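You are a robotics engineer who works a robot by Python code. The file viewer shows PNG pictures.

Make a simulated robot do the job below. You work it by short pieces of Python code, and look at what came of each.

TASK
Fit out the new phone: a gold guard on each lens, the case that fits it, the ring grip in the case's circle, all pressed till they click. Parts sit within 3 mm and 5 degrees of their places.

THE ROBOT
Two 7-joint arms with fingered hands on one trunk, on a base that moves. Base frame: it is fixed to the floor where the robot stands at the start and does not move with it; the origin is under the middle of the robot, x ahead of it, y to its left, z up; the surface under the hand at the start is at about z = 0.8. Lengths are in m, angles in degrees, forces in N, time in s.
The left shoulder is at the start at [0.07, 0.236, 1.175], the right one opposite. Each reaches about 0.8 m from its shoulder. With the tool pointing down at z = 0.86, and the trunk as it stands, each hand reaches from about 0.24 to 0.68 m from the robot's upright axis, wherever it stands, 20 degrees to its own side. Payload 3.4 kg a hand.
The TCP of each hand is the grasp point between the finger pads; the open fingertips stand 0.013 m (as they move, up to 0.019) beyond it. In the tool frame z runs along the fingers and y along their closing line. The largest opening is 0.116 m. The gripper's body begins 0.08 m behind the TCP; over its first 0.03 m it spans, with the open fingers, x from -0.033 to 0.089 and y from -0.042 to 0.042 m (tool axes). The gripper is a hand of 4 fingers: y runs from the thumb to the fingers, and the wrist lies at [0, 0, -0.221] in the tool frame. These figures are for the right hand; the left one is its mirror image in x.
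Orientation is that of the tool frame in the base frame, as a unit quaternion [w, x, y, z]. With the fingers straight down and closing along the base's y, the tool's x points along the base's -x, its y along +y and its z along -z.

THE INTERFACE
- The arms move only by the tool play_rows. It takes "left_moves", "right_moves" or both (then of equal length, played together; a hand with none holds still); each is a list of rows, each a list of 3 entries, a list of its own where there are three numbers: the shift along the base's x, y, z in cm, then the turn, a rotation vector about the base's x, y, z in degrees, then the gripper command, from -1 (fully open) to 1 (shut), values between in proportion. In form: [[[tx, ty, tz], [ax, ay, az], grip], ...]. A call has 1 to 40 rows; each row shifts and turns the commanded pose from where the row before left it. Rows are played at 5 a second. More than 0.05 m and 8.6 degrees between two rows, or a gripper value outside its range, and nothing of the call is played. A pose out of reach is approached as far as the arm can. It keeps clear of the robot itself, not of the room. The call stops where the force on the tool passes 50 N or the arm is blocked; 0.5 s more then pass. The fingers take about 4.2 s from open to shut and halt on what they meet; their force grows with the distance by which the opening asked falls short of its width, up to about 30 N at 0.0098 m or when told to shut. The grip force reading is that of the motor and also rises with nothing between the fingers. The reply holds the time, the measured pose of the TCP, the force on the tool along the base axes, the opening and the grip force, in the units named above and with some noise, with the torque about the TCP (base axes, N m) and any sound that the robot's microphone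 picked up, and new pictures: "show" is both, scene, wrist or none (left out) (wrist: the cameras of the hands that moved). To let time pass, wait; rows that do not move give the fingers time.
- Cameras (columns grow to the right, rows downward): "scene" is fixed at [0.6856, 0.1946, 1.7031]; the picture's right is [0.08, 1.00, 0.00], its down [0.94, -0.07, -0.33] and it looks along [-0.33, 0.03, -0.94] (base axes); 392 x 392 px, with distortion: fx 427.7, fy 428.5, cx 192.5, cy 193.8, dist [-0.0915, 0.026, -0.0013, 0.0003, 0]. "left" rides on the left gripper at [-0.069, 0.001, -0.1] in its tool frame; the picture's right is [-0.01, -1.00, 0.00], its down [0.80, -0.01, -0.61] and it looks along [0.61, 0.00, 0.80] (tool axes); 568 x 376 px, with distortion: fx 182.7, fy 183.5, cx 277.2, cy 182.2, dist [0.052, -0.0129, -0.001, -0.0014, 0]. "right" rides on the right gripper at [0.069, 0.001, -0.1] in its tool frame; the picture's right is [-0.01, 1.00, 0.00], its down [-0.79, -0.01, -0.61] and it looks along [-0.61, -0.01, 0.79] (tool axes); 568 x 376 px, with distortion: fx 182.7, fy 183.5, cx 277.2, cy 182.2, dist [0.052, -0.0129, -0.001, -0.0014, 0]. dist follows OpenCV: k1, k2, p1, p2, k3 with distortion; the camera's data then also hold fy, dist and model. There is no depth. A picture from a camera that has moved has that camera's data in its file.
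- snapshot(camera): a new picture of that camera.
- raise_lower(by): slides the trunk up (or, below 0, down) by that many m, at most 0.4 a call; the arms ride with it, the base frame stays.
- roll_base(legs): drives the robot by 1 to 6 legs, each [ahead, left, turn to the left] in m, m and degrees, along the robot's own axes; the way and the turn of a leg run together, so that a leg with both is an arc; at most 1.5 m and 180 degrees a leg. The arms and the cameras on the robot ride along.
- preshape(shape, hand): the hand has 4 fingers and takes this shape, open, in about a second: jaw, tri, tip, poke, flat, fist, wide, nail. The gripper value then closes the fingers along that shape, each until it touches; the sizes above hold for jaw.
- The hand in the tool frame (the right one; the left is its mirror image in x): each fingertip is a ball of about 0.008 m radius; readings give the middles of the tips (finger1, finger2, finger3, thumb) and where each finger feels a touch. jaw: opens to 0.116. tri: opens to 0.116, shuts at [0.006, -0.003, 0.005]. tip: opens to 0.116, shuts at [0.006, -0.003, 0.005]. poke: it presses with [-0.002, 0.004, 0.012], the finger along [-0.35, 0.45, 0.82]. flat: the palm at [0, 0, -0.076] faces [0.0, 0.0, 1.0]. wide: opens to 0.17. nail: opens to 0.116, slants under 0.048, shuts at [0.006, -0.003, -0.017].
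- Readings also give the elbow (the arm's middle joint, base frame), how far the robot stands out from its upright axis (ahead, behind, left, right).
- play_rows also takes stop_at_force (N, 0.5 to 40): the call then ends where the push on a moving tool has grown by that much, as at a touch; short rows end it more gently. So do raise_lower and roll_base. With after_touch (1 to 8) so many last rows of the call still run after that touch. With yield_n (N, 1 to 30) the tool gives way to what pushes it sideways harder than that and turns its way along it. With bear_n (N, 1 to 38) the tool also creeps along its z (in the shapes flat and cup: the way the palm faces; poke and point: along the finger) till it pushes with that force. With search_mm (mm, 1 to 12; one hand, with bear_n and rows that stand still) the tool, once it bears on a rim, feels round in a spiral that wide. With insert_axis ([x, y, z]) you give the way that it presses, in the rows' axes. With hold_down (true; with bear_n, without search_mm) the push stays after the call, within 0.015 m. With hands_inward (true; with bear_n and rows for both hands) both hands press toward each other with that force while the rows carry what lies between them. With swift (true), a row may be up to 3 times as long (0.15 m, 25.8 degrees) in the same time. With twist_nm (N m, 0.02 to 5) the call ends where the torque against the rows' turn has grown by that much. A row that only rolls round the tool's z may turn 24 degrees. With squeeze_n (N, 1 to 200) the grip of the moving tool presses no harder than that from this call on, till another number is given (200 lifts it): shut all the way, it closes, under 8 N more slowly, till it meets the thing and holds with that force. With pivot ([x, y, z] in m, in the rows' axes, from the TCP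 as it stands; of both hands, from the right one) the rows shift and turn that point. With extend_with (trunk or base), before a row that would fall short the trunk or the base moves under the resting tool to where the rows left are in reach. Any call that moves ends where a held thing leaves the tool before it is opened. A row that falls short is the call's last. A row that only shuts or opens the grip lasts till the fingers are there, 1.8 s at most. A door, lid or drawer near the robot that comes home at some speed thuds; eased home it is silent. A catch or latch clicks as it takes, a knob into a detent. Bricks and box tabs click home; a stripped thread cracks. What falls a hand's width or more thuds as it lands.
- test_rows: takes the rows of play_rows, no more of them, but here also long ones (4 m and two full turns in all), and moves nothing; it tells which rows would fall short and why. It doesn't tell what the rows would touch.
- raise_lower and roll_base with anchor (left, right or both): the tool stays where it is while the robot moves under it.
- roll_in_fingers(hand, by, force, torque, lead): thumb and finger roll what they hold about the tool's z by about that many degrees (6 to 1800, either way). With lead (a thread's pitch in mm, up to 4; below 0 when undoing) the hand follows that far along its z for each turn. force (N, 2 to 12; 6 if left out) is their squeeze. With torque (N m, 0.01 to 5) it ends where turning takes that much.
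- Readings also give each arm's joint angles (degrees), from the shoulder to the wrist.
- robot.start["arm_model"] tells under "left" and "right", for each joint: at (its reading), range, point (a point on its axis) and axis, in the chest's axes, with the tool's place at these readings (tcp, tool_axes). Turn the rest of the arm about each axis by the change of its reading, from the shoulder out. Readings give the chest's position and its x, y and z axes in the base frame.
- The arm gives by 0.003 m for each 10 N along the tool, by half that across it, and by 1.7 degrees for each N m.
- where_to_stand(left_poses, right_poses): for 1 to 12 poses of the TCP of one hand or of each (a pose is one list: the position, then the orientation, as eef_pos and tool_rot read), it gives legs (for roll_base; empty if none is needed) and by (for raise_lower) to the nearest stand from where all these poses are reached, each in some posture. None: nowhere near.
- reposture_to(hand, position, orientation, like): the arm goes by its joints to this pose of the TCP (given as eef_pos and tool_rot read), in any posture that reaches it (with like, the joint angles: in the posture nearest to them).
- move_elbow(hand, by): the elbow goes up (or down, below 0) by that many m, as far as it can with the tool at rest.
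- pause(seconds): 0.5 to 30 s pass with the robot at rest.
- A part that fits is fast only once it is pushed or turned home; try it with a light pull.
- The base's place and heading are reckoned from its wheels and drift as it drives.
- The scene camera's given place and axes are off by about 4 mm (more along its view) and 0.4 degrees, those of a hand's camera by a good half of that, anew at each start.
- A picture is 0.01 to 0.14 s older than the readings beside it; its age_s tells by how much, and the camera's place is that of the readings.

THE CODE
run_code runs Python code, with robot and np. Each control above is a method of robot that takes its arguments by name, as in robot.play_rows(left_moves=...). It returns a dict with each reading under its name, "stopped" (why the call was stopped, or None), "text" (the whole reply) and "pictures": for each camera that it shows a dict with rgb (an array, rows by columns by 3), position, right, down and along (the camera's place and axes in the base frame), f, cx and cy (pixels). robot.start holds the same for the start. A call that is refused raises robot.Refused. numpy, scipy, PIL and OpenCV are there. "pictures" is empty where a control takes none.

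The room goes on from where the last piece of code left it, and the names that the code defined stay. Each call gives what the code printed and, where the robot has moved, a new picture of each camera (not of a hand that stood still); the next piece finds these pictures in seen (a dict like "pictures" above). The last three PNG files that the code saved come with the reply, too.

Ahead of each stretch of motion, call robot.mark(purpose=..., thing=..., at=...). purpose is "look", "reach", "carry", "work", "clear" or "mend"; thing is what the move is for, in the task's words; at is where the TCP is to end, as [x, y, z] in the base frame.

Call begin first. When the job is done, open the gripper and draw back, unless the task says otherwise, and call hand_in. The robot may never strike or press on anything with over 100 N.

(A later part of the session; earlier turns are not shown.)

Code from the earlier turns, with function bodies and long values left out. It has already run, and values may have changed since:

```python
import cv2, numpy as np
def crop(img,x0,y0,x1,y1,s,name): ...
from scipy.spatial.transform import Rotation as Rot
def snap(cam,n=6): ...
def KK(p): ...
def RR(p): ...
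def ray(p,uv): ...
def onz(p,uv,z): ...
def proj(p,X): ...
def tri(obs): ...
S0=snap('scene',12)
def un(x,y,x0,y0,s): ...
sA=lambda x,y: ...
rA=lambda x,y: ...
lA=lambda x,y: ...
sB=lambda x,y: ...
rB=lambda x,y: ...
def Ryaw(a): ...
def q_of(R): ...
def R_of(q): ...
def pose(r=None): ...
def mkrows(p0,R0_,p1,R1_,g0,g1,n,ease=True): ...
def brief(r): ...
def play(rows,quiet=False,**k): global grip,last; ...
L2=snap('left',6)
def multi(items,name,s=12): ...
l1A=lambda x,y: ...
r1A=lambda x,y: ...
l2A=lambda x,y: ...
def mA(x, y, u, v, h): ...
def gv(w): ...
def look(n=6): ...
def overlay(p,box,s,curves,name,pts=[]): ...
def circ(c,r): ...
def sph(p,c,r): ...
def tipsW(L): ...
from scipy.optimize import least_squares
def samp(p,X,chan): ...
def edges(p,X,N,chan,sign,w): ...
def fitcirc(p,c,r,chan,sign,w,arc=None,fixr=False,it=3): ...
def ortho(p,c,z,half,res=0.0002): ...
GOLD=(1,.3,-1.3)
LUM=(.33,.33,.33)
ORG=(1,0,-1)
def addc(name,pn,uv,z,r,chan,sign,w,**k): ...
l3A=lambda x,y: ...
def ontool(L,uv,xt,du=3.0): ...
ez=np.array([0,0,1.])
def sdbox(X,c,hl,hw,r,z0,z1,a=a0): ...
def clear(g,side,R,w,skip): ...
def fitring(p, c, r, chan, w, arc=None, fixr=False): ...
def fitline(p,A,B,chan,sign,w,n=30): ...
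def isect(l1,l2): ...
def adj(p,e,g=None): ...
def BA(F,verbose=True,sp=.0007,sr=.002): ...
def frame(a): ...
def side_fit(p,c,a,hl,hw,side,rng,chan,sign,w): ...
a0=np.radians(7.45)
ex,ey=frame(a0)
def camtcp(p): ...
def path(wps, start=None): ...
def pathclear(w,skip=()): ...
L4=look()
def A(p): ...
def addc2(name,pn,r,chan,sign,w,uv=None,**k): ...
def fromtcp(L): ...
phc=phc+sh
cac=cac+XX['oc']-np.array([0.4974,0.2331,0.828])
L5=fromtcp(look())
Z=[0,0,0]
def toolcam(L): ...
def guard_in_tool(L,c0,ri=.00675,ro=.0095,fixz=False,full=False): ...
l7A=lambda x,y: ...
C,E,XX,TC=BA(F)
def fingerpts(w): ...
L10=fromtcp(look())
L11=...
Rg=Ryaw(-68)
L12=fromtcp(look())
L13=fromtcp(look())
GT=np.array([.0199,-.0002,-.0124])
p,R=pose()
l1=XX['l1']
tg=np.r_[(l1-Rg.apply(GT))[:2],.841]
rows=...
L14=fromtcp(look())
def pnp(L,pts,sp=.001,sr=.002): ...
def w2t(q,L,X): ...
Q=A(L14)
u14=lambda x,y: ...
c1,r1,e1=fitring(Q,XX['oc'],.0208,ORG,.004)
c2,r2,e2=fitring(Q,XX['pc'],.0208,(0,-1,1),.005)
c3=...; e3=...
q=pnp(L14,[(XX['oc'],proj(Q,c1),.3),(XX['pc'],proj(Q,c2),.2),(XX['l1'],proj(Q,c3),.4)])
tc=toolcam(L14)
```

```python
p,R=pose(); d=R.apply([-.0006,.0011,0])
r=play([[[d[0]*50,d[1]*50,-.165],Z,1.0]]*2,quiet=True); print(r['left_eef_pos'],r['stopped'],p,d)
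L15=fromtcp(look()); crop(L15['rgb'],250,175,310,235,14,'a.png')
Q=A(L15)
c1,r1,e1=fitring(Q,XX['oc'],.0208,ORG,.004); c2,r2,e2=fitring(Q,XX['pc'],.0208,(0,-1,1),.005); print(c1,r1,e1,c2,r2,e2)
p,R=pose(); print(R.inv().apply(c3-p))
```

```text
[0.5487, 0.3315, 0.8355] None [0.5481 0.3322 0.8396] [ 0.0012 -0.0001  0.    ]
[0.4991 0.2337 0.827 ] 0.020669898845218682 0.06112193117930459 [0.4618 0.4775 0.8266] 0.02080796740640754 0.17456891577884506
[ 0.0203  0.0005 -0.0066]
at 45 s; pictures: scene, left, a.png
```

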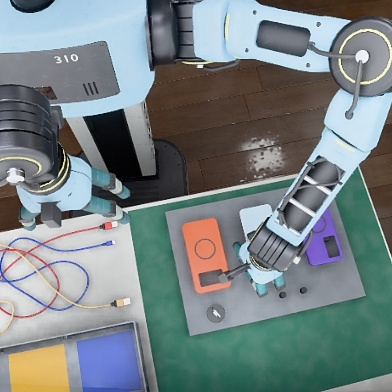

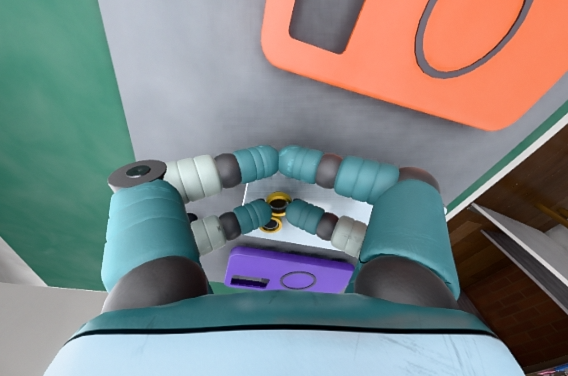

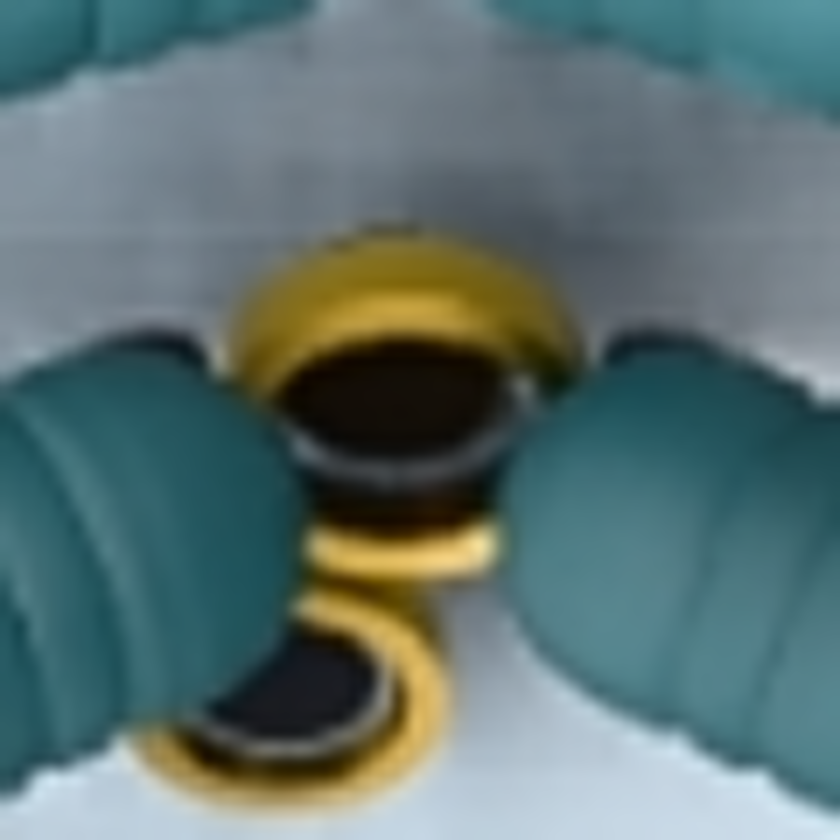

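```python
p,R=pose(); d=R.apply([0,.0004,0])
robot.mark(purpose="work",thing="gold guard",at=[p[0],p[1],.831])
r=play([[[d[0]*100,d[1]*100,0],Z,1.0]]+[[Z,Z,1.0]]*8,bear_n=4)
L16=fromtcp(look()); crop(L16['rgb'],250,175,310,235,14,'a.png')
```

```text
clock: 47.0
left_eef_pos: [0.5494, 0.3324, 0.8307]
left_tool_rot: [0.001, 0.56, 0.829, -0.001]
left_contact_force: [0.3, 0.1, 5.0]
left_mean force: [0.13, 0.07, 1.66]
left_wrist_torque: [0.14, 0.03, 0.01]
left_gripper_width: 0.002
left_gripper_force: 2.5
left_shape: nail
left_fingertips: [[-0.0186, 0.0072, -0.0184], [0.0194, 0.0123, -0.0184], [0.0186, -0.0119, -0.0179], [-0.0185, -0.0064, -0.018]]
left_touch: [-, [0.018, 0.0087, -0.0109], [0.0203, -0.0089, -0.0112], -]
left_joint angles: [-46.9, 131.3, 9.6, 114.7, 103.0, -40.1, 61.9]
left joints allow a turn about the tool's z of: [230.0, -120.0]
heard: snap
at 47 s; pictures: scene, left, a.png
```

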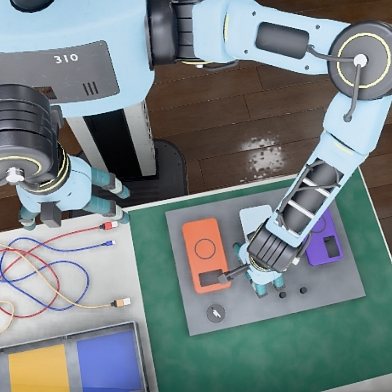

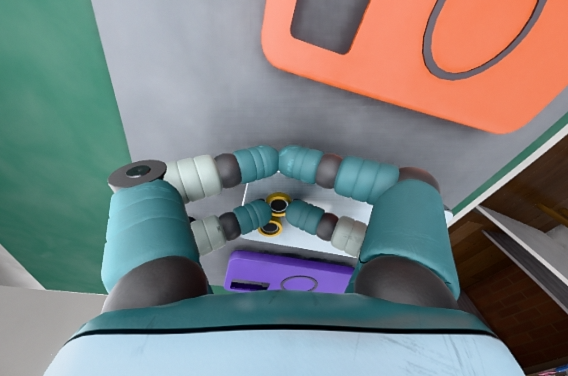

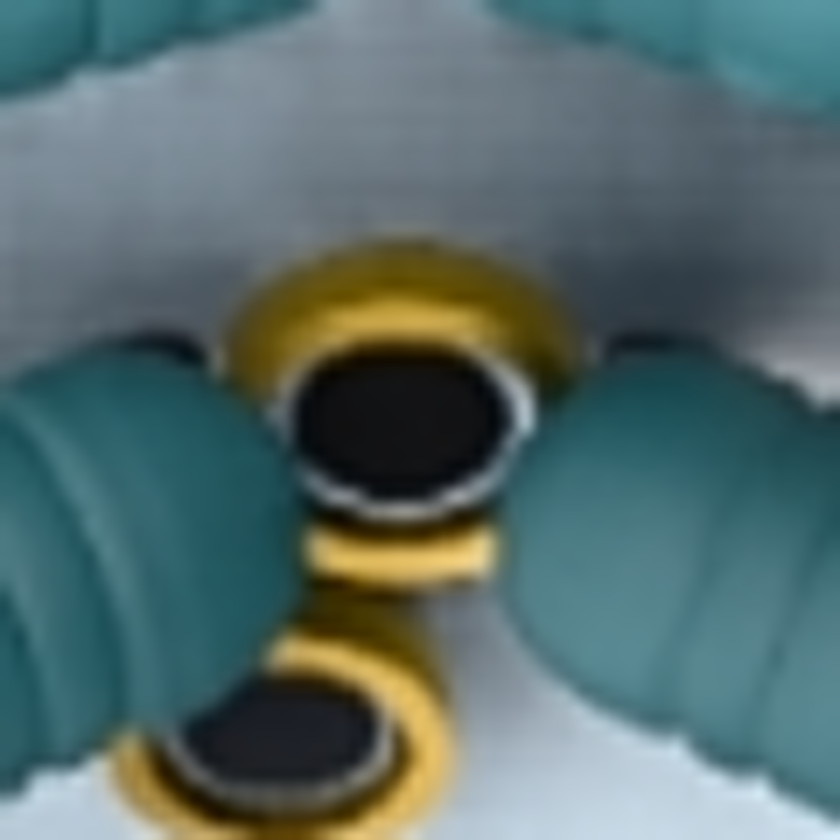

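```python
r=play([[[0,0,.12],Z,1.0]]*3+[[Z,Z,1.0]]*3)
L17=fromtcp(look()); crop(L17['rgb'],250,175,310,235,14,'a.png')
```

```text
clock: 48.2
left_eef_pos: [0.5484, 0.3319, 0.8323]
left_tool_rot: [0.002, 0.56, 0.829, -0.002]
left_contact_force: [-0.4, 0.3, -1.5]
left_mean force: [0.08, 0.27, -0.98]
left_wrist_torque: [0.0, -0.02, 0.0]
left_gripper_width: 0.0013
left_gripper_force: 2.9
left_shape: nail
left_fingertips: [[-0.0186, 0.0072, -0.0184], [0.0192, 0.0106, -0.0181], [0.0186, -0.0119, -0.0179], [-0.0185, -0.0064, -0.018]]
left_touch: [-, [0.0191, 0.0074, -0.0101], [0.0194, -0.0092, -0.0088], -]
left_joint angles: [-46.1, 130.9, 9.4, 115.0, 103.1, -40.4, 61.7]
left joints allow a turn about the tool's z of: [230.0, -120.0]
at 48 s; pictures: scene, a.png
```

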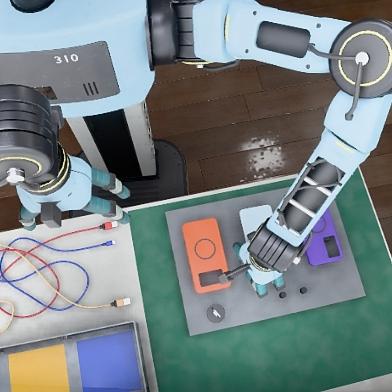

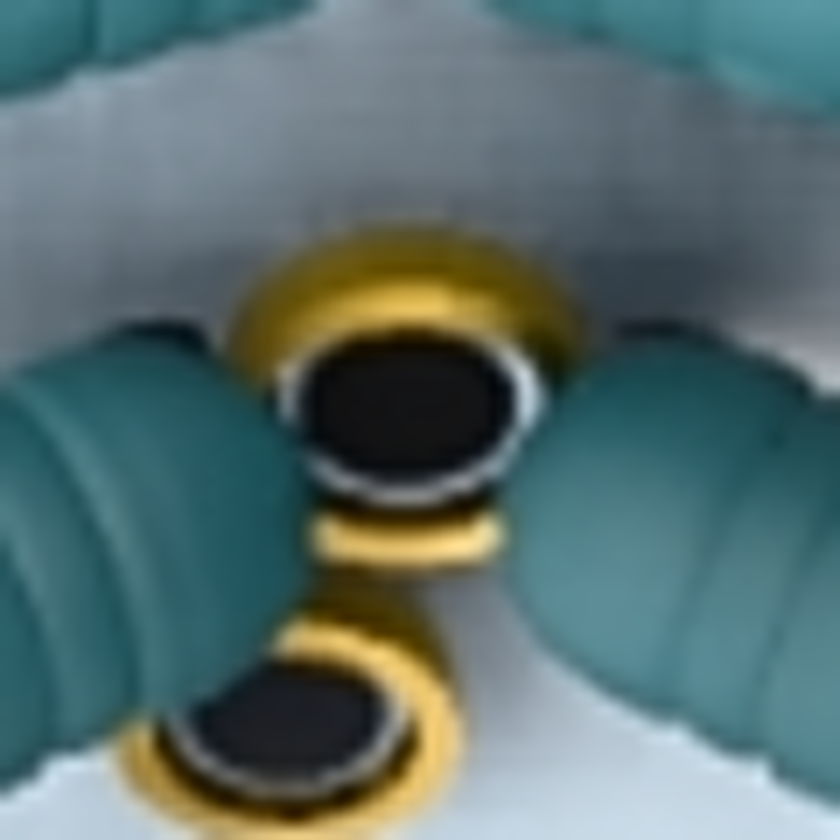

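```python
# wall height of the case from an earlier picture
Q=A(L12); zs=np.arange(.806,.835,.001)
X=np.array([np.r_[(cac+ex*.076+ey*.0)[:2],z] for z in zs]); uv=proj(Q,X)
print([(round(float(z),3),L12['rgb'][int(round(v)),int(round(u))].tolist()) for z,(u,v) in zip(zs,uv)])
p,R=pose()
robot.mark(purpose="clear",thing="gold guard",at=(p+[0,0,.02]).tolist())
r=play([[[0,0,-.07],Z,1.0],[Z,Z,gv(.019)]],quiet=True); print(r['left_fingertips'],r.get('left_touch'),r.get('heard'),r['stopped'])
p,R=pose(); Rc=Ryaw(7.4)
hv=np.r_[cac[:2],.875]
rows=path([(3,p+[0,0,.022],Rg,gv(.030)),(7,np.r_[(p+(hv-p)*.55)[:2],.888],Ryaw(-28),gv(.067)),(7,hv,Rc,gv(.105))])
t=robot.test_rows(left_moves=rows)['text']; print(t, max(np.linalg.norm(x[1]) for x in rows))
if t.startswith('every') and r['left_fingertips'][1][1]>.015:
    robot.mark(purpose="reach",thing="case",at=[cac[0],cac[1],.826])
    r=play(rows)
    L18=fromtcp(look()); crop(L18['rgb'],0,0,430,240,3,'a.png')
```

```text
[(0.806, [121, 124, 132]), (0.807, [113, 115, 123]), (0.808, [110, 112, 120]), (0.809, [105, 107, 115]), (0.81, [99, 101, 108]), (0.811, [92, 93, 100]), (0.812, [84, 85, 91]), (0.813, [73, 73, 79]), (0.814, [67, 66, 73]), (0.815, [57, 57, 63]), (0.816, [59, 46, 46]), (0.817, [106, 52, 27]), (0.818, [161, 69, 17]), (0.819, [168, 71, 17]), (0.82, [171, 73, 21]), (0.821, [180, 78, 27]), (0.822, [190, 84, 32]), (0.823, [204, 92, 39]), (0.824, [216, 100, 48]), (0.825, [226, 105, 54]), (0.826, [251, 135, 95]), (0.827, [254, 148, 113]), (0.828, [253, 145, 111]), (0.829, [253, 149, 118]), (0.83, [253, 147, 116]), (0.831, [253, 145, 112]), (0.832, [253, 142, 108]), (0.833, [253, 142, 106]), (0.834, [253, 139, 102])]
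[[-0.0192, 0.0165, -0.0182], [0.0188, 0.0169, -0.0174], [0.0186, -0.0165, -0.0181], [-0.0194, -0.0186, -0.0177]] None None None
every row is in reach
left fingertips at the last pose, as now bent (base frame): [[0.527, 0.253, 0.893], [0.49, 0.248, 0.893], [0.494, 0.214, 0.893], [0.532, 0.218, 0.893]] 7.579270552439774
clock: 53.4
left_eef_pos: [0.5103, 0.2354, 0.8748]
left_tool_rot: [-0.004, -0.064, 0.998, 0.001]
left_contact_force: [0.2, 0.2, 1.0]
left_wrist_torque: [0.04, -0.02, -0.02]
left_gripper_width: 0.1061
left_gripper_force: 0.1
left_shape: nail
left_fingertips: [[-0.0188, 0.0611, 0.0054], [0.0196, 0.0595, 0.0054], [0.0194, -0.0608, 0.0051], [-0.019, -0.0598, 0.0053]]
left_joint angles: [-44.8, 134.4, 22.6, 129.9, 97.0, -48.5, 160.3]
left joints allow a turn about the tool's z of: [330.0, -10.0]
at 53 s; pictures: scene, left, a.png
```

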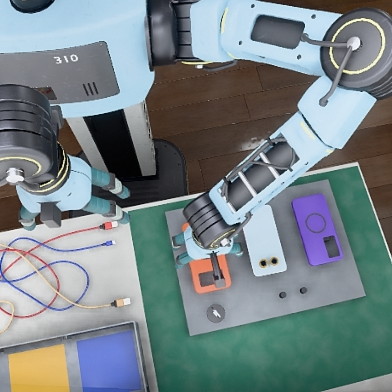

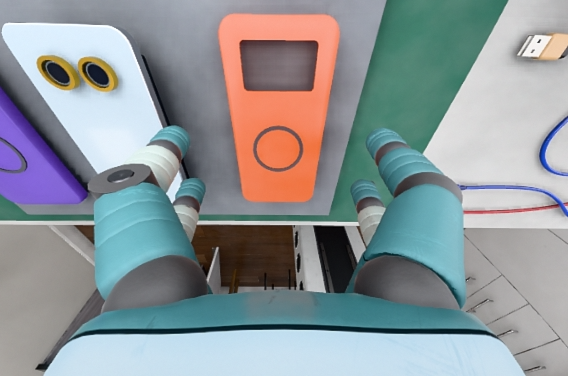

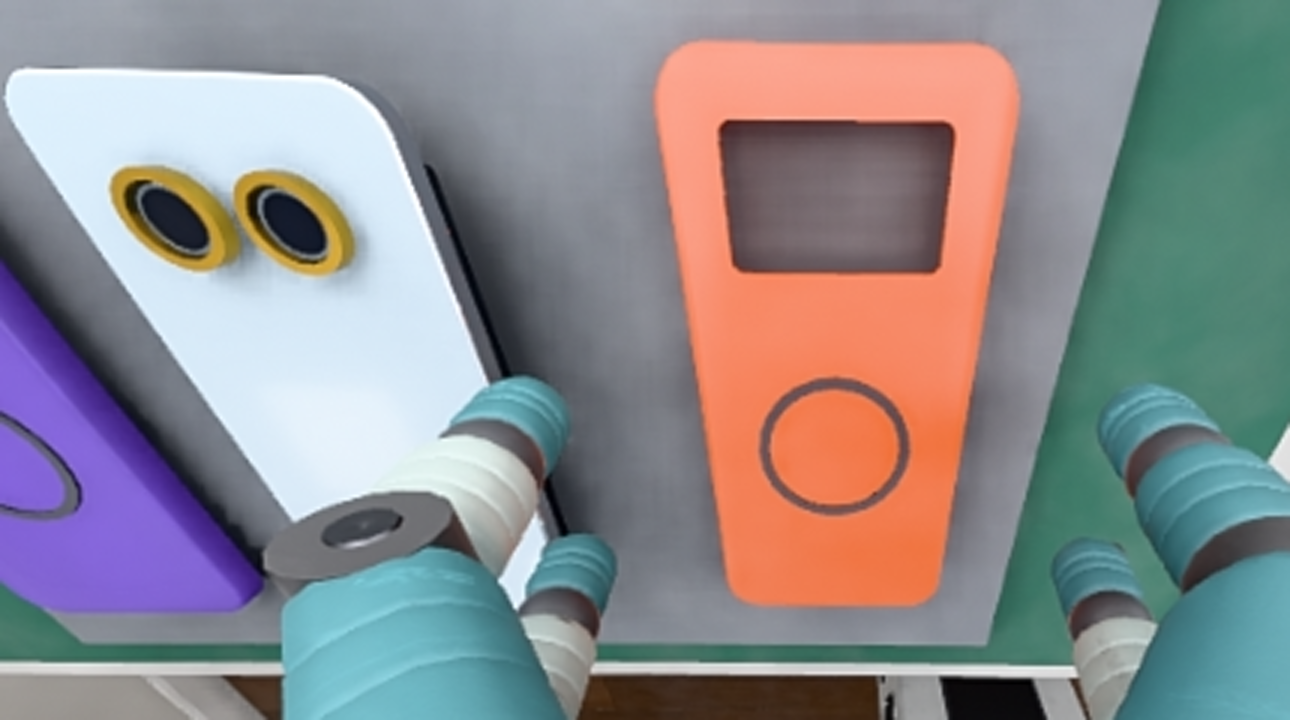

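```python
Q=A(L18)
c1,r1,e1=fitring(Q,XX['oc'],.0207,ORG,.004); print('oc',c1,r1,e1,XX['oc'])
for k in('l1','l2'):
    c,r_,e=fitcirc(Q,XX[k],.0053,LUM,1,.0012); print(k,c,r_,e,XX[k])
    d=XX[k]-Q['position']; a=np.degrees(np.arctan2(d[1],d[0]))
    print('   guard',fitcirc(Q,XX[k]+[0,0,.0014],.0095,GOLD,-1,.002,arc=np.arange(a-90,a+91,6)))
cac[2]=.826; phc[2]=.839
SID=(('+x',(-.024,.024)),('-x',(-.024,.024)),('+y',(-.055,.055)),('-y',(-.055,.055)))
print('case',cac,{s:side_fit(Q,cac,a0,.076,.038,s,rg,ORG,-1,.004) for s,rg in SID})
print('win',{s:side_fit(Q,cac+ex*.05,a0,.0135,.024,s,rg,ORG,1,.004) for s,rg in(('+x',(-.018,.018)),('-x',(-.018,.018)),('+y',(-.009,.009)),('-y',(-.009,.009)))})
print('phone',phc,{s:side_fit(Q,phc,a0,.073,.035,s,rg,LUM,-1,.004) for s,rg in(('+x',(-.024,.024)),('+y',(-.02,.06)),('-y',(.015,.06)))})
S3=snap('scene',8); q3=adj(S3,E['S']);q0=adj(S0,E['S'])
for q in(q0,q3): print({s:side_fit(q,phc,a0,.073,.035,s,rg,LUM,-1,.005) for s,rg in(('+x',(-.024,.024)),('+y',(-.045,.06)),('-y',(-.01,.06)))})
```

```text
oc [0.4994 0.2342 0.827 ] 0.02066498589607805 0.03505655168377017 [0.4994 0.233  0.827 ]
l1 [0.5419 0.3497 0.8418] 0.00529544591893367 0.025250951227466685 [0.5407 0.3503 0.8418]
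   guard (array([0.5417, 0.3499, 0.8432]), np.float64(0.008821497833971433), np.float64(0.0270175118063749))
l2 [0.5386 0.3735 0.8422] 0.0066706371280900924 0.10863316400244477 [0.5379 0.3729 0.8422]
   guard (array([0.5391, 0.3721, 0.8436]), np.float64(0.008826823617125067), np.float64(0.017268236733055005))
case [0.511  0.2344 0.826 ] {'+x': (75.64, 7.71, 0.05), '-x': (75.13, 7.76, 0.05), '+y': (38.88, 7.39, 0.04), '-y': (36.36, 7.49, 0.03)}
win {'+x': (13.99, 6.8, 0.07), '-x': (13.86, 7.89, 0.01), '+y': (26.0, 7.45, 0.03), '-y': (23.36, 7.75, 0.04)}
phone [0.4902 0.3552 0.839 ] {'+x': (73.74, 6.92, 0.05), '+y': (33.61, 6.42, 0.05), '-y': (36.28, 5.95, 0.05)}
{'+x': (73.67, 7.83, 0.27), '+y': (34.77, 7.47, 0.17), '-y': (36.07, 7.53, 0.25)}
{'+x': (75.08, 6.52, 0.21), '+y': (33.95, 6.73, 0.19), '-y': (36.8, 6.67, 0.23)}
at 53 s; pictures: none, as the robot has not moved
```

```python
cac2=cac+ex*.00025+ey*.0011
r=robot.preshape(shape="jaw",hand="left"); last=r; grip=-1.0; print(r['left_gripper_width'])
tg=np.r_[cac2[:2],.8278]
rows=path([(8,tg,Ryaw(7.5),gv(.088))])
t=robot.test_rows(left_moves=rows)['text']; print(t)
if t.startswith('every'):
    r=play(rows)
    L19=fromtcp(look()); Q=A(L19); print(fitring(Q,XX['oc'],.0207,ORG,.004))
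    p,R=pose(); print(R.as_euler('zyx',degrees=True))
```

```text
0.1161
every row is in reach
left fingertips at the last pose, as now bent (base frame): [[0.521, 0.301, 0.824], [0.484, 0.296, 0.823], [0.502, 0.165, 0.824], [0.539, 0.171, 0.824]]
clock: 56.4
left_eef_pos: [0.5109, 0.2346, 0.8273]
left_tool_rot: [0.002, -0.067, 0.998, 0.0]
left_contact_force: [-0.6, 0.9, -0.5]
left_wrist_torque: [0.01, 0.02, 0.04]
left_gripper_width: 0.0878
left_gripper_force: 0.1
left_shape: jaw
left_fingertips: [[-0.019, 0.0508, 0.0052], [0.0184, 0.051, 0.0051], [0.0184, -0.0516, 0.0059], [-0.019, -0.0506, 0.0044]]
left_joint angles: [-54.8, 137.0, 22.8, 126.5, 88.0, -42.7, 166.8]
left joints allow a turn about the tool's z of: [330.0, 0.0]
(array([0.5   , 0.2345, 0.827 ]), np.float64(0.02048413457108185), np.float64(0.050581836352692894))
[ 172.3185    0.2286 -179.9847]
at 56 s; pictures: scene, left
```

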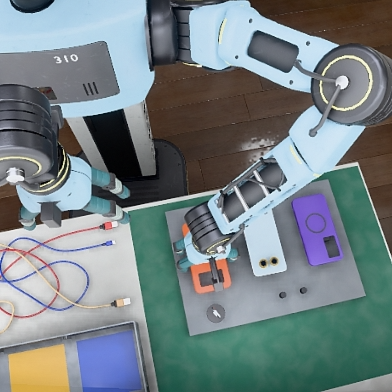

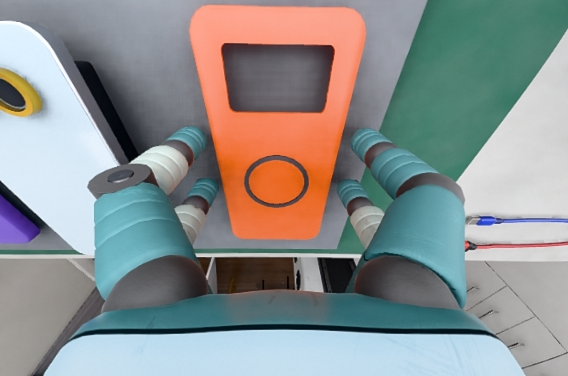

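```python
r=play([[[0,.1,-.08],Z,gv(.083)],[Z,Z,gv(.060)],[Z,Z,gv(.060)]],squeeze_n=20)
L20=fromtcp(look())
def case_in_tool(L,z0=0.0):
    p=toolcam(L)
    # model in case frame (x toward window); pose: tool frame
    def T(x):
        Rm=Rot.from_rotvec(x[3:6])*Rot.from_euler('y',180,degrees=True); return x[:3],Rm
    x=np.array([0,0,z0,0,0,0.])
    for it in range(4):
        t,Rm=T(x); q=dict(p); q['position']=Rm.inv().apply(p['position']-t); q['right'],q['down'],q['along']=Rm.inv().apply(RR(p))
        U=[];Nn=[];D=[]
        w=.003 if it<2 else .0015
        for A_,B_,n,sg in CASE_EDGES:
            X=np.linspace(A_,B_,14); Ee,ok,g=edges(q,X,np.tile(n,(14,1)).astype(float),ORG,sg,w)
            if ok.sum(): U.append(proj(q,Ee[ok]).reshape(-1,2)); Nn+=[n]*ok.sum(); D+=[np.dot(A_,n)]*ok.sum()
        U=np.vstack(U);Nn=np.array(Nn);D=np.array(D)
        c,r_,e=fitring(q,[-.0116,0,.001],.0207,ORG,.004); UC=proj(q,circ(c,r_)[::2])
        def f(x):
            t,Rm=T(x); q=dict(p); q['position']=Rm.inv().apply(p['position']-t); q['right'],q['down'],q['along']=Rm.inv().apply(RR(p))
            X=onz(q,U,0); Y=onz(q,UC,.001)
            return np.r_[((X*Nn).sum(1)-D)*1e3,(np.hypot(Y[:,0]+.0116,Y[:,1])-.02067)*1e3]
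        s=least_squares(f,x,loss='soft_l1',f_scale=.2,x_scale=1e-3); x=s.x
    print('case in tool',x[:3],np.degrees(x[3:]),np.median(abs(s.fun)))
    return T(x)
CASE_EDGES=[([.0754,-.024,0],[.0754,.024,0],[1,0,0],-1),([-.0754,-.024,0],[-.0754,.024,0],[-1,0,0],-1),
([-.06,.0376,0],[.06,.0376,0],[0,1,0],-1),([-.06,-.0376,0],[.06,-.0376,0],[0,-1,0],-1),
([.0637,-.02,0],[.0637,.02,0],[1,0,0],1),([.0359,-.02,0],[.0359,.02,0],[-1,0,0],1),
([.04,.0247,0],[.06,.0247,0],[0,1,0],1),([.04,-.0247,0],[.06,-.0247,0],[0,-1,0],1)]
_=case_in_tool(L19,.001); CT=case_in_tool(L20,.001)
```

```text
clock: 57.7
left_eef_pos: [0.5115, 0.2349, 0.8272]
left_tool_rot: [0.002, -0.067, 0.998, 0.0]
left_contact_force: [-0.6, -0.5, -0.4]
left_mean force: [-0.16, -0.02, -0.47]
left_wrist_torque: [0.04, 0.02, -0.03]
left_gripper_width: 0.0684
left_gripper_force: 20.3
left_shape: jaw
left_fingertips: [[-0.0195, 0.0446, 0.0047], [0.0196, 0.0441, 0.0043], [0.0181, -0.0424, 0.0046], [-0.0185, -0.0409, 0.004]]
left_touch: [[-0.0185, 0.0402, 0.005], [0.0193, 0.0393, 0.0057], [0.0191, -0.037, 0.0048], [-0.0193, -0.0358, 0.0036]]
left_joint angles: [-54.9, 136.9, 22.7, 126.4, 87.9, -42.6, 166.7]
left joints allow a turn about the tool's z of: [330.0, 0.0]
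case in tool [-0.0002  0.0013  0.0023] [0.2505 0.2326 0.2655] 0.08133899281117726
case in tool [-0.0001  0.0014  0.0011] [ 0.0177 -0.0757 -0.3311] 0.049393289222200015
at 58 s; pictures: scene, left
```

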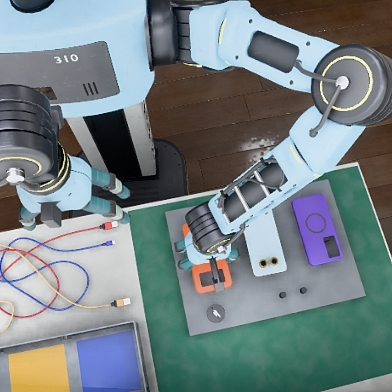

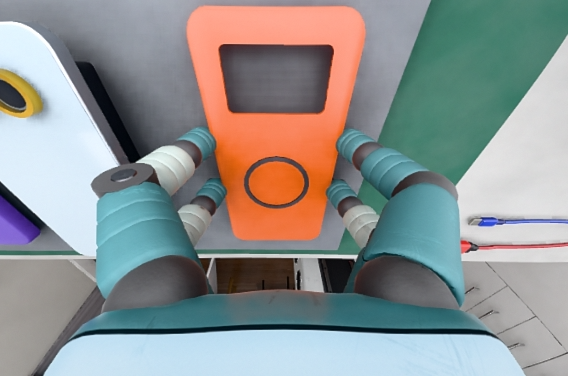

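```python
ap=np.radians(6.6); ph=np.array([.4912,.3552,.839])
def tool_for_case(c,yaw):
    t,Rm=CT; Rw=Rot.from_euler('z',yaw); Rt=Rw*Rm.inv(); return np.array(c)-Rt.apply(t),Rt
tg,Rt=tool_for_case([ph[0],ph[1],.853],ap); p,R=pose(); print(tg)
rows=path([(3,p+[0,0,.022],R,grip),(3,p+(tg-p)*[.15,.15,0]+[0,0,.046],R,grip),(6,tg+(p-tg)*[.02,.02,0]+[0,0,.016],Rt,grip),(4,tg,Rt,grip)])
t=robot.test_rows(left_moves=rows)['text']; print(t)
if t.startswith('every'):
    robot.mark(purpose="carry",thing="case",at=[tg[0],tg[1],.842])
    r=play(rows)
    L21=fromtcp(look()); CT=case_in_tool(L21,.001); crop(L21['rgb'],170,0,390,130,5,'a.png')
```

```text
[0.4913 0.3538 0.8541]
every row is in reach
left fingertips at the last pose, as now bent (base frame): [[0.505, 0.399, 0.85], [0.467, 0.395, 0.85], [0.477, 0.309, 0.85], [0.515, 0.315, 0.851]]
clock: 61.3
left_eef_pos: [0.491, 0.3538, 0.855]
left_tool_rot: [-0.002, -0.056, 0.998, -0.003]
left_contact_force: [0.3, 0.5, -0.7]
left_wrist_torque: [-0.01, 0.01, 0.0]
left_gripper_width: 0.068
left_gripper_force: 20.0
left_shape: jaw
left_fingertips: [[-0.0195, 0.0446, 0.0047], [0.0196, 0.0441, 0.0043], [0.0181, -0.0424, 0.0046], [-0.0185, -0.0409, 0.004]]
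left_touch: [[-0.0191, 0.0397, 0.0057], [0.0196, 0.0384, 0.0054], [0.019, -0.0366, 0.0045], [-0.0191, -0.0357, 0.0037]]
left_joint angles: [-21.8, 112.0, -7.2, 127.3, 89.4, -53.9, 136.8]
left joints allow a turn about the tool's z of: [310.0, -30.0]
case in tool [-0.      0.0014  0.001 ] [-0.1806 -0.271  -0.35  ] 0.08045613478487208
at 61 s; pictures: scene, left, a.png
```

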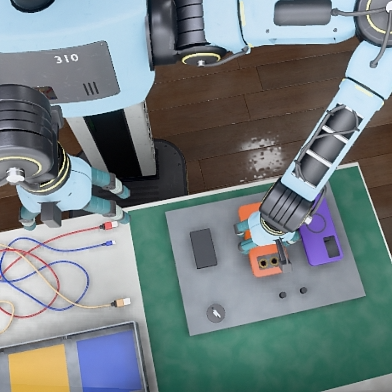

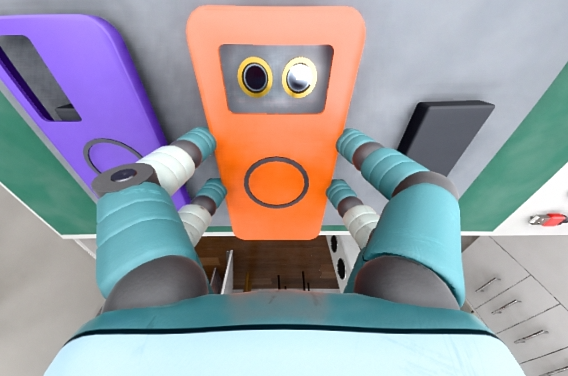

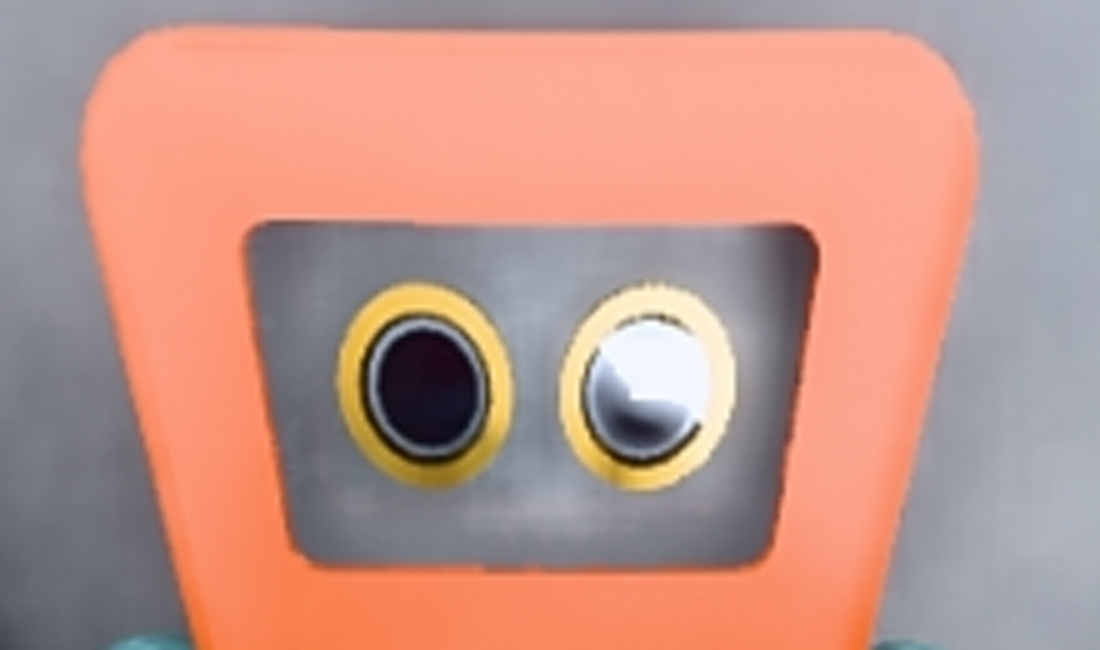

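```python
def casecam(L,CT):
    p=toolcam(L); t,Rm=CT; q=dict(p); q['position']=Rm.inv().apply(p['position']-t); q['right'],q['down'],q['along']=Rm.inv().apply(RR(p)); return q
def guards_in_case(L,CT,z):
    q=casecam(L,CT); cs=[]
    for s in(-1,1):
        c,r_,e=fitcirc(q,[.0497,s*.0113,z],.009,GOLD,-1,.002); c2,r2,e2=fitcirc(q,c,.0067,GOLD,1,.0015); print(c,round(r_*1e3,2),round(e,2),c2,round(r2*1e3,2)); cs.append((c+c2)/2)
    d=cs[1]-cs[0]; print('mid',(cs[0]+cs[1])/2,'sep',np.linalg.norm(d),'yaw',np.degrees(np.arctan2(-d[0],d[1])))
p,R=pose()
guards_in_case(L21,CT,.8435-(p[2]-.001))
print('case world',p+R.apply(CT[0]),(R*CT[1]).as_euler('zyx',degrees=True))
Q=A(L21); print('purple',fitring(Q,XX['pc'],.0207,(0,-1,1),.004,arc=np.arange(-60,120,6),fixr=True),XX['pc'])
```

```text
[ 0.0501 -0.0121 -0.0105] 9.2 0.05 [ 0.05   -0.012  -0.0105] 6.56
[ 0.05    0.011  -0.0105] 9.01 0.04 [ 0.05    0.011  -0.0105] 6.62
mid [ 0.05   -0.0005 -0.0105] sep 0.02305698864817662 yaw -0.033771076851942056
case world [0.4909 0.3552 0.854 ] [ 6.7735 -0.0388 -0.1457]
purple (array([0.4624, 0.4764, 0.8266]), np.float64(0.020699997503895957), np.float64(0.0411234832431058)) [0.4621 0.4771 0.8266]
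at 61 s; pictures: none, as the robot has not moved
```

```python
d=ex*.0003-ey*.0005
r=play([[[d[0]*50,d[1]*50,-.2],[0,0,-.05],grip]]*2+[[Z,Z,grip]]*8,bear_n=4)
L22=fromtcp(look()); CT=case_in_tool(L22,.001); crop(L22['rgb'],170,0,390,130,5,'a.png')
p,R=pose(); guards_in_case(L22,CT,.8435-(p[2]-.001))
```

```text
clock: 63.4
left_eef_pos: [0.4928, 0.3531, 0.8437]
left_tool_rot: [-0.001, -0.056, 0.998, -0.003]
left_contact_force: [-1.0, 0.8, 3.3]
left_mean force: [0.0, 0.49, 0.89]
left_wrist_torque: [0.03, 0.01, -0.05]
left_gripper_width: 0.0676
left_gripper_force: 20.1
left_shape: jaw
left_fingertips: [[-0.0195, 0.0446, 0.0047], [0.0196, 0.0441, 0.0043], [0.0181, -0.0424, 0.0046], [-0.0185, -0.0409, 0.004]]
left_touch: [[-0.019, 0.0398, 0.0053], [0.0193, 0.0398, 0.0043], [0.019, -0.0372, 0.0051], [-0.0192, -0.0358, 0.0038]]
left_joint angles: [-26.7, 111.2, -4.1, 126.2, 87.3, -53.1, 137.8]
left joints allow a turn about the tool's z of: [310.0, -30.0]
case in tool [-0.      0.0015  0.0005] [-0.0332 -0.3252 -0.2523] 0.07636881387909633
[ 0.0494 -0.0112  0.0008] 9.11 0.07 [ 0.0494 -0.0112  0.0008] 6.61
[0.0493 0.0117 0.0008] 8.96 0.04 [0.0493 0.0117 0.0008] 6.59
mid [0.0493 0.0003 0.0008] sep 0.022917794839242788 yaw 0.2740737746825665
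at 63 s; pictures: scene, left, a.png
```

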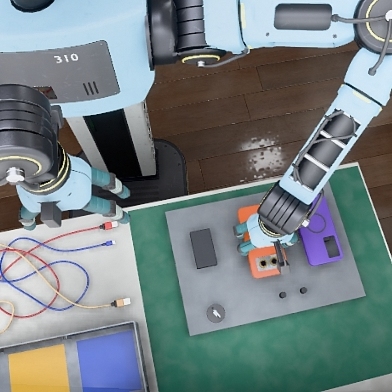

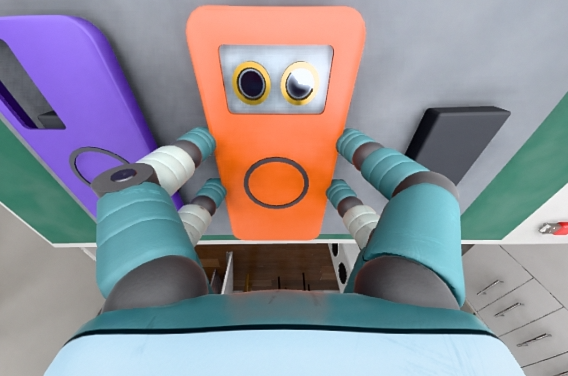

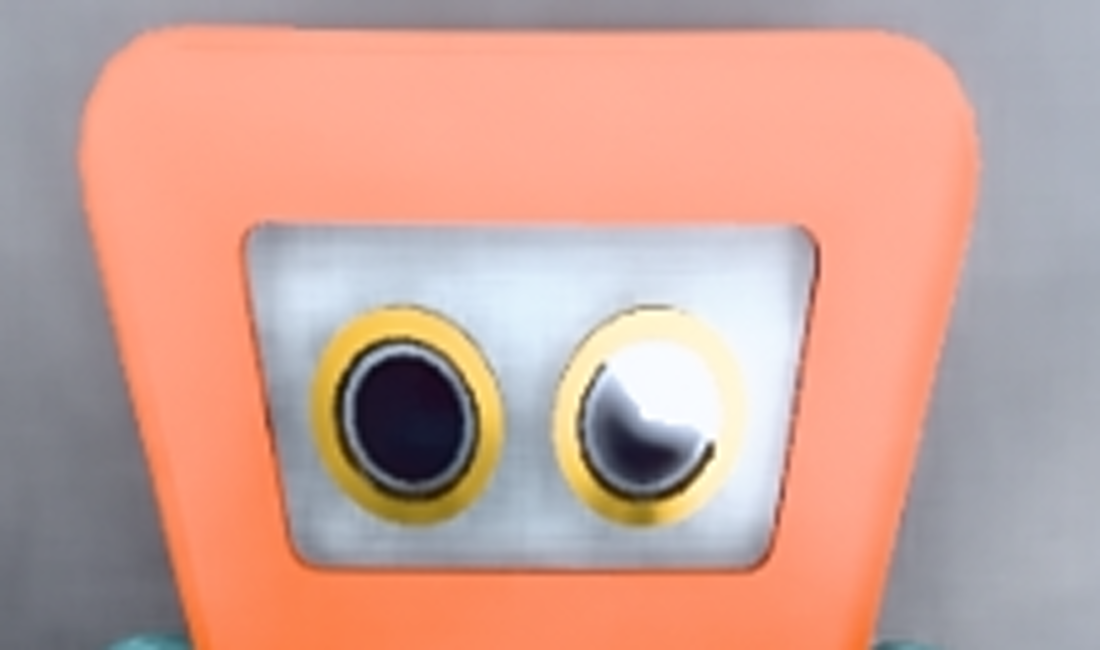

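```python
robot.mark(purpose="work",thing="case",at=[p[0],p[1],.841])
r=play([[Z,Z,grip]]*8,bear_n=14)
L23=fromtcp(look()); CT=case_in_tool(L23,.000); crop(L23['rgb'],170,0,390,130,5,'a.png')
p,R=pose(); guards_in_case(L23,CT,.8435-(p[2]-CT[0][2]))
```

```text
clock: 65.2
left_eef_pos: [0.4919, 0.3531, 0.8421]
left_tool_rot: [-0.002, -0.056, 0.998, 0.0]
left_contact_force: [-2.5, 3.1, 13.8]
left_mean force: [-1.68, 2.33, 11.33]
left_wrist_torque: [0.12, 0.02, 0.01]
left_gripper_width: 0.0675
left_gripper_force: 20.1
left_shape: jaw
left_fingertips: [[-0.0185, 0.0448, 0.0048], [0.0196, 0.0441, 0.0043], [0.019, -0.0412, 0.0053], [-0.0185, -0.0409, 0.004]]
left_touch: [[-0.0204, 0.0401, 0.0058], [0.0195, 0.0404, 0.0043], [0.0192, -0.0364, 0.0053], [-0.0195, -0.0362, 0.0036]]
left_joint angles: [-28.1, 111.1, -3.0, 125.9, 86.8, -53.1, 138.2]
left joints allow a turn about the tool's z of: [310.0, -30.0]
heard: snap
case in tool [ 0.      0.0018 -0.0002] [ 0.3373 -0.412  -0.2822] 0.07000166534988639
[ 0.0496 -0.0115  0.0012] 9.13 0.07 [ 0.0497 -0.0115  0.0012] 6.59
[0.0495 0.0115 0.0012] 9.0 0.04 [0.0496 0.0115 0.0012] 6.62
mid [0.0496 0.     0.0012] sep 0.022997412380130363 yaw 0.2967470529904183
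at 65 s; pictures: scene, a.png
```

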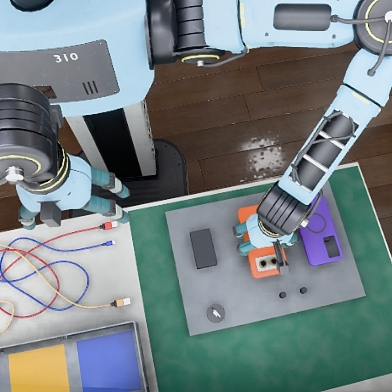

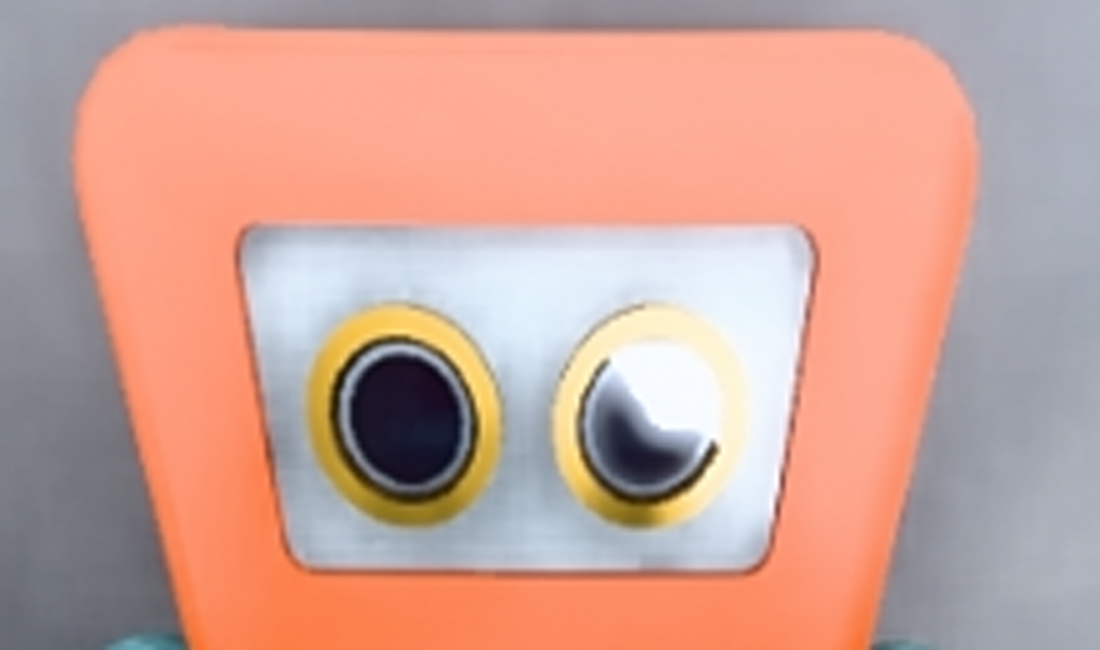

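```python
r=play([[[0,0,.18],Z,grip]]*4+[[Z,Z,grip]]*3)
L24=fromtcp(look()); CT=case_in_tool(L24,.000); crop(L24['rgb'],170,0,390,130,5,'a.png')
p,R=pose(); guards_in_case(L24,CT,.0012)
multi([(L11,(398,68),62),(L12,(372,50),68),(L10,(392,40),60),(L4,(405,40),75),(L5,(420,40),80),(L2,(210,25),30)],'b.png')
```

```text
clock: 66.7
left_eef_pos: [0.4917, 0.3539, 0.844]
left_tool_rot: [-0.002, -0.056, 0.998, -0.001]
left_contact_force: [-0.4, 0.5, -1.7]
left_mean force: [0.0, 0.32, -1.97]
left_wrist_torque: [-0.01, -0.01, 0.01]
left_gripper_width: 0.0675
left_gripper_force: 20.3
left_shape: jaw
left_fingertips: [[-0.0185, 0.0448, 0.0048], [0.0196, 0.0441, 0.0043], [0.019, -0.0412, 0.0053], [-0.0185, -0.0409, 0.004]]
left_touch: [[-0.0193, 0.0398, 0.0045], [0.0185, 0.0396, 0.0056], [0.0191, -0.0355, 0.0049], [-0.0191, -0.0357, 0.0041]]
left_joint angles: [-26.5, 111.2, -4.2, 126.5, 87.1, -53.4, 138.1]
left joints allow a turn about the tool's z of: [310.0, -30.0]
case in tool [-0.0001  0.0016  0.0008] [ 0.1845 -0.5169 -0.3042] 0.08073813654455898
[ 0.0496 -0.0114  0.0012] 9.12 0.07 [ 0.0496 -0.0115  0.0012] 6.6
[0.0495 0.0115 0.0012] 8.99 0.04 [0.0496 0.0116 0.0012] 6.6
mid [0.0496 0.     0.0012] sep 0.022998637074952557 yaw 0.2179097930765898
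at 67 s; pictures: scene, a.png, b.png
```

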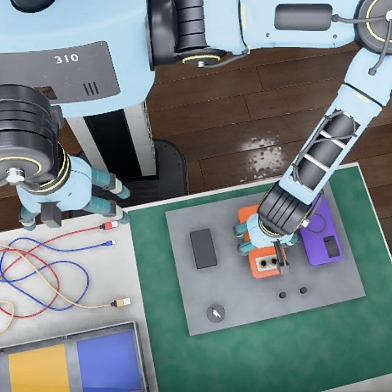

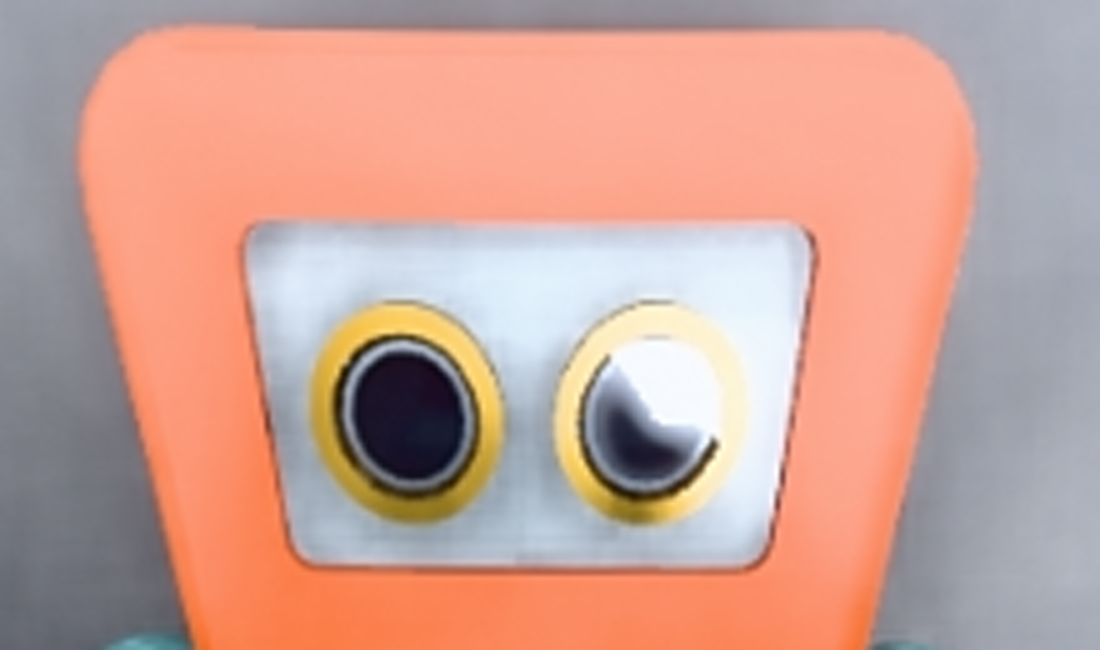

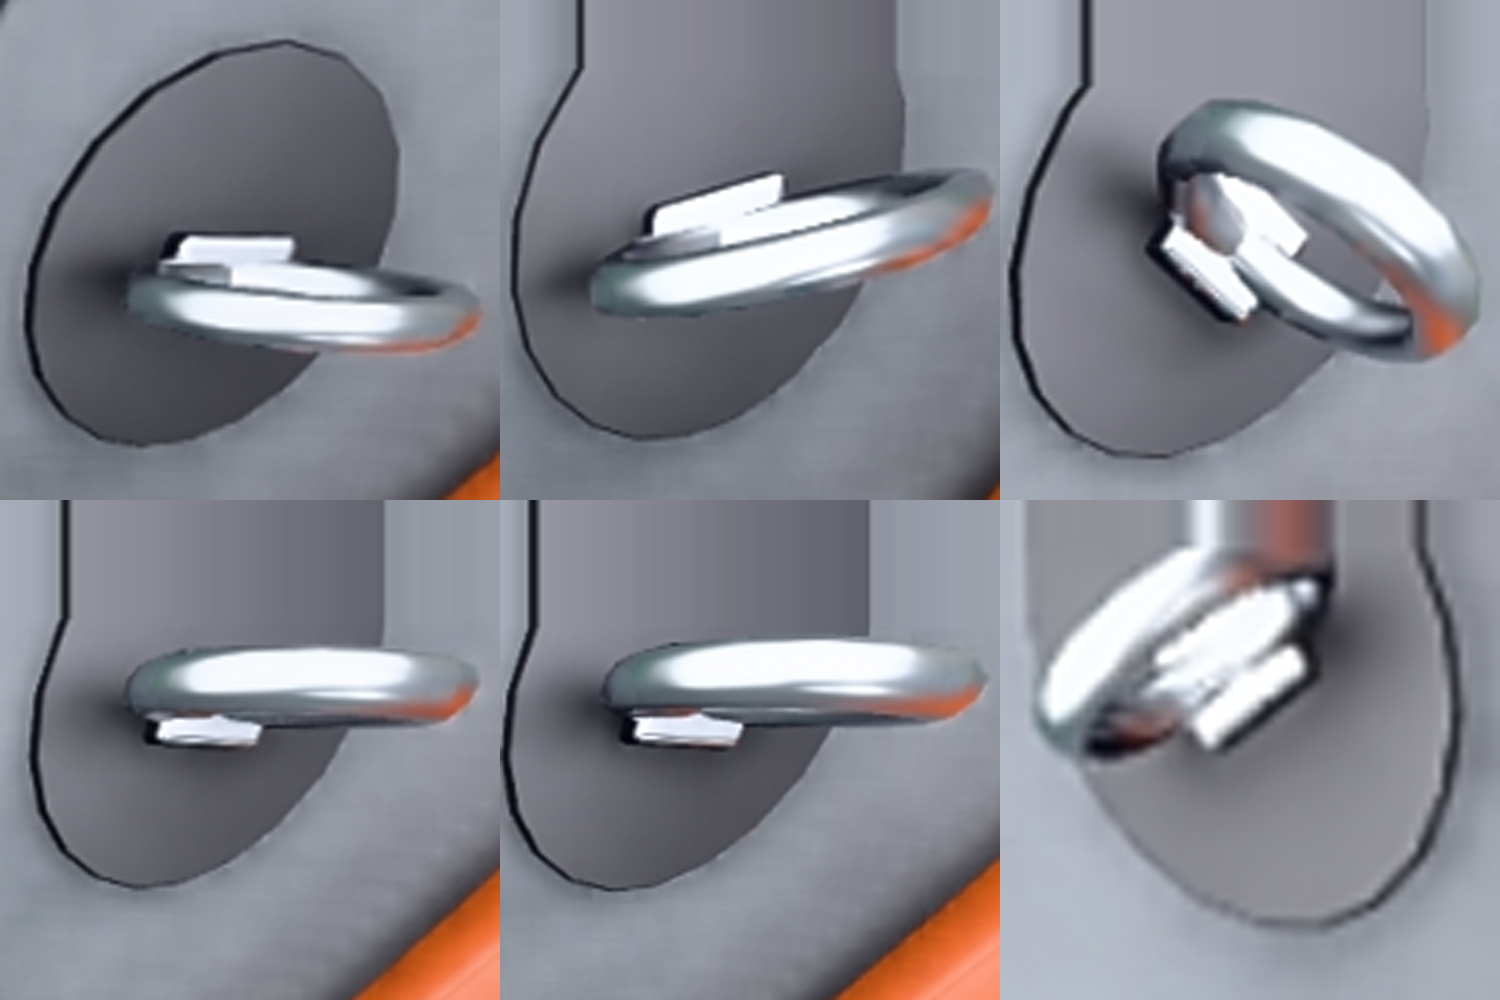

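```python
Qs={}
for nm,L,arc in(('L11',L11,np.r_[np.arange(-100,165,5)]),('L12',L12,np.arange(-10,160,5)),('L10',L10,np.arange(10,170,5)),('L4',L4,np.arange(20,170,5))):
    Q=A(L); c,r_,e=fitcirc(Q,XX['gr'],.0192,LUM,1,.002,arc=arc); print(nm,c,r_,e); Qs[nm]=(Q,c)
sil={'L11':[mA(x,y,398,68,62) for x,y in((127,297),(481,315),(380,352),(250,338),(420,277))],
     'L12':[mA(x,y,372,50,68) for x,y in((590,290),(994,198),(700,312),(900,265),(940,168))],
     'L10':[mA(x,y,392,40,60) for x,y in((1158,165),(1230,100),(1370,152),(1450,220),(1479,300),(1430,360),(1330,338))],
     'L4':[mA(x,y,405,40,75) for x,y in((124,700),(479,682),(300,648),(400,725))]}
tt=np.linspace(0,2*np.pi,720,endpoint=False)
def ringpts(x): 
    u=np.array([np.cos(x[3]),np.sin(x[3]),0]); return x[:3]+x[4]*(np.outer(np.cos(tt),u)+np.outer(np.sin(tt),ez))
def f(x):
    Pn=ringpts(x); out=[]
    for nm,us in sil.items():
        Q,c=Qs[nm]; o=Q['position']-(c-XX['gr'])
        for d in ray(Q,us):
            v=Pn-o; out.append((np.linalg.norm(v-np.outer(v@d,d),axis=1).min()-x[5])*1e3)
    return np.array(out)
s=least_squares(f,[.6317,.2441,.826,np.radians(37),.011,.0027],x_scale=[1e-3]*3+[.1,1e-3,1e-3]); RG=s.x; print(RG,np.degrees(RG[3]),np.round(s.fun,2))
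```

```text
L11 [0.6316 0.2444 0.8103] 0.01910301006979971 0.1291921998763483
L12 [0.6308 0.244  0.8103] 0.01945055919591268 0.06728750583606322
L10 [0.633  0.2444 0.8103] 0.019383304646354963 0.0742787003409108
L4 [0.6319 0.2439 0.8103] 0.019573516252077445 0.07326613976969473
[0.6315 0.2439 0.8271 0.6022 0.0128 0.0018] 34.50239347756254 [-0.55  0.05  0.02 -0.34  0.06  0.17 -0.03  0.21  0.07  0.12  0.02 -0.03  0.02  0.13 -0.11  0.08 -0.25  0.37 -0.03 -0.23  0.28]
at 67 s; pictures: none, as the robot has not moved
```

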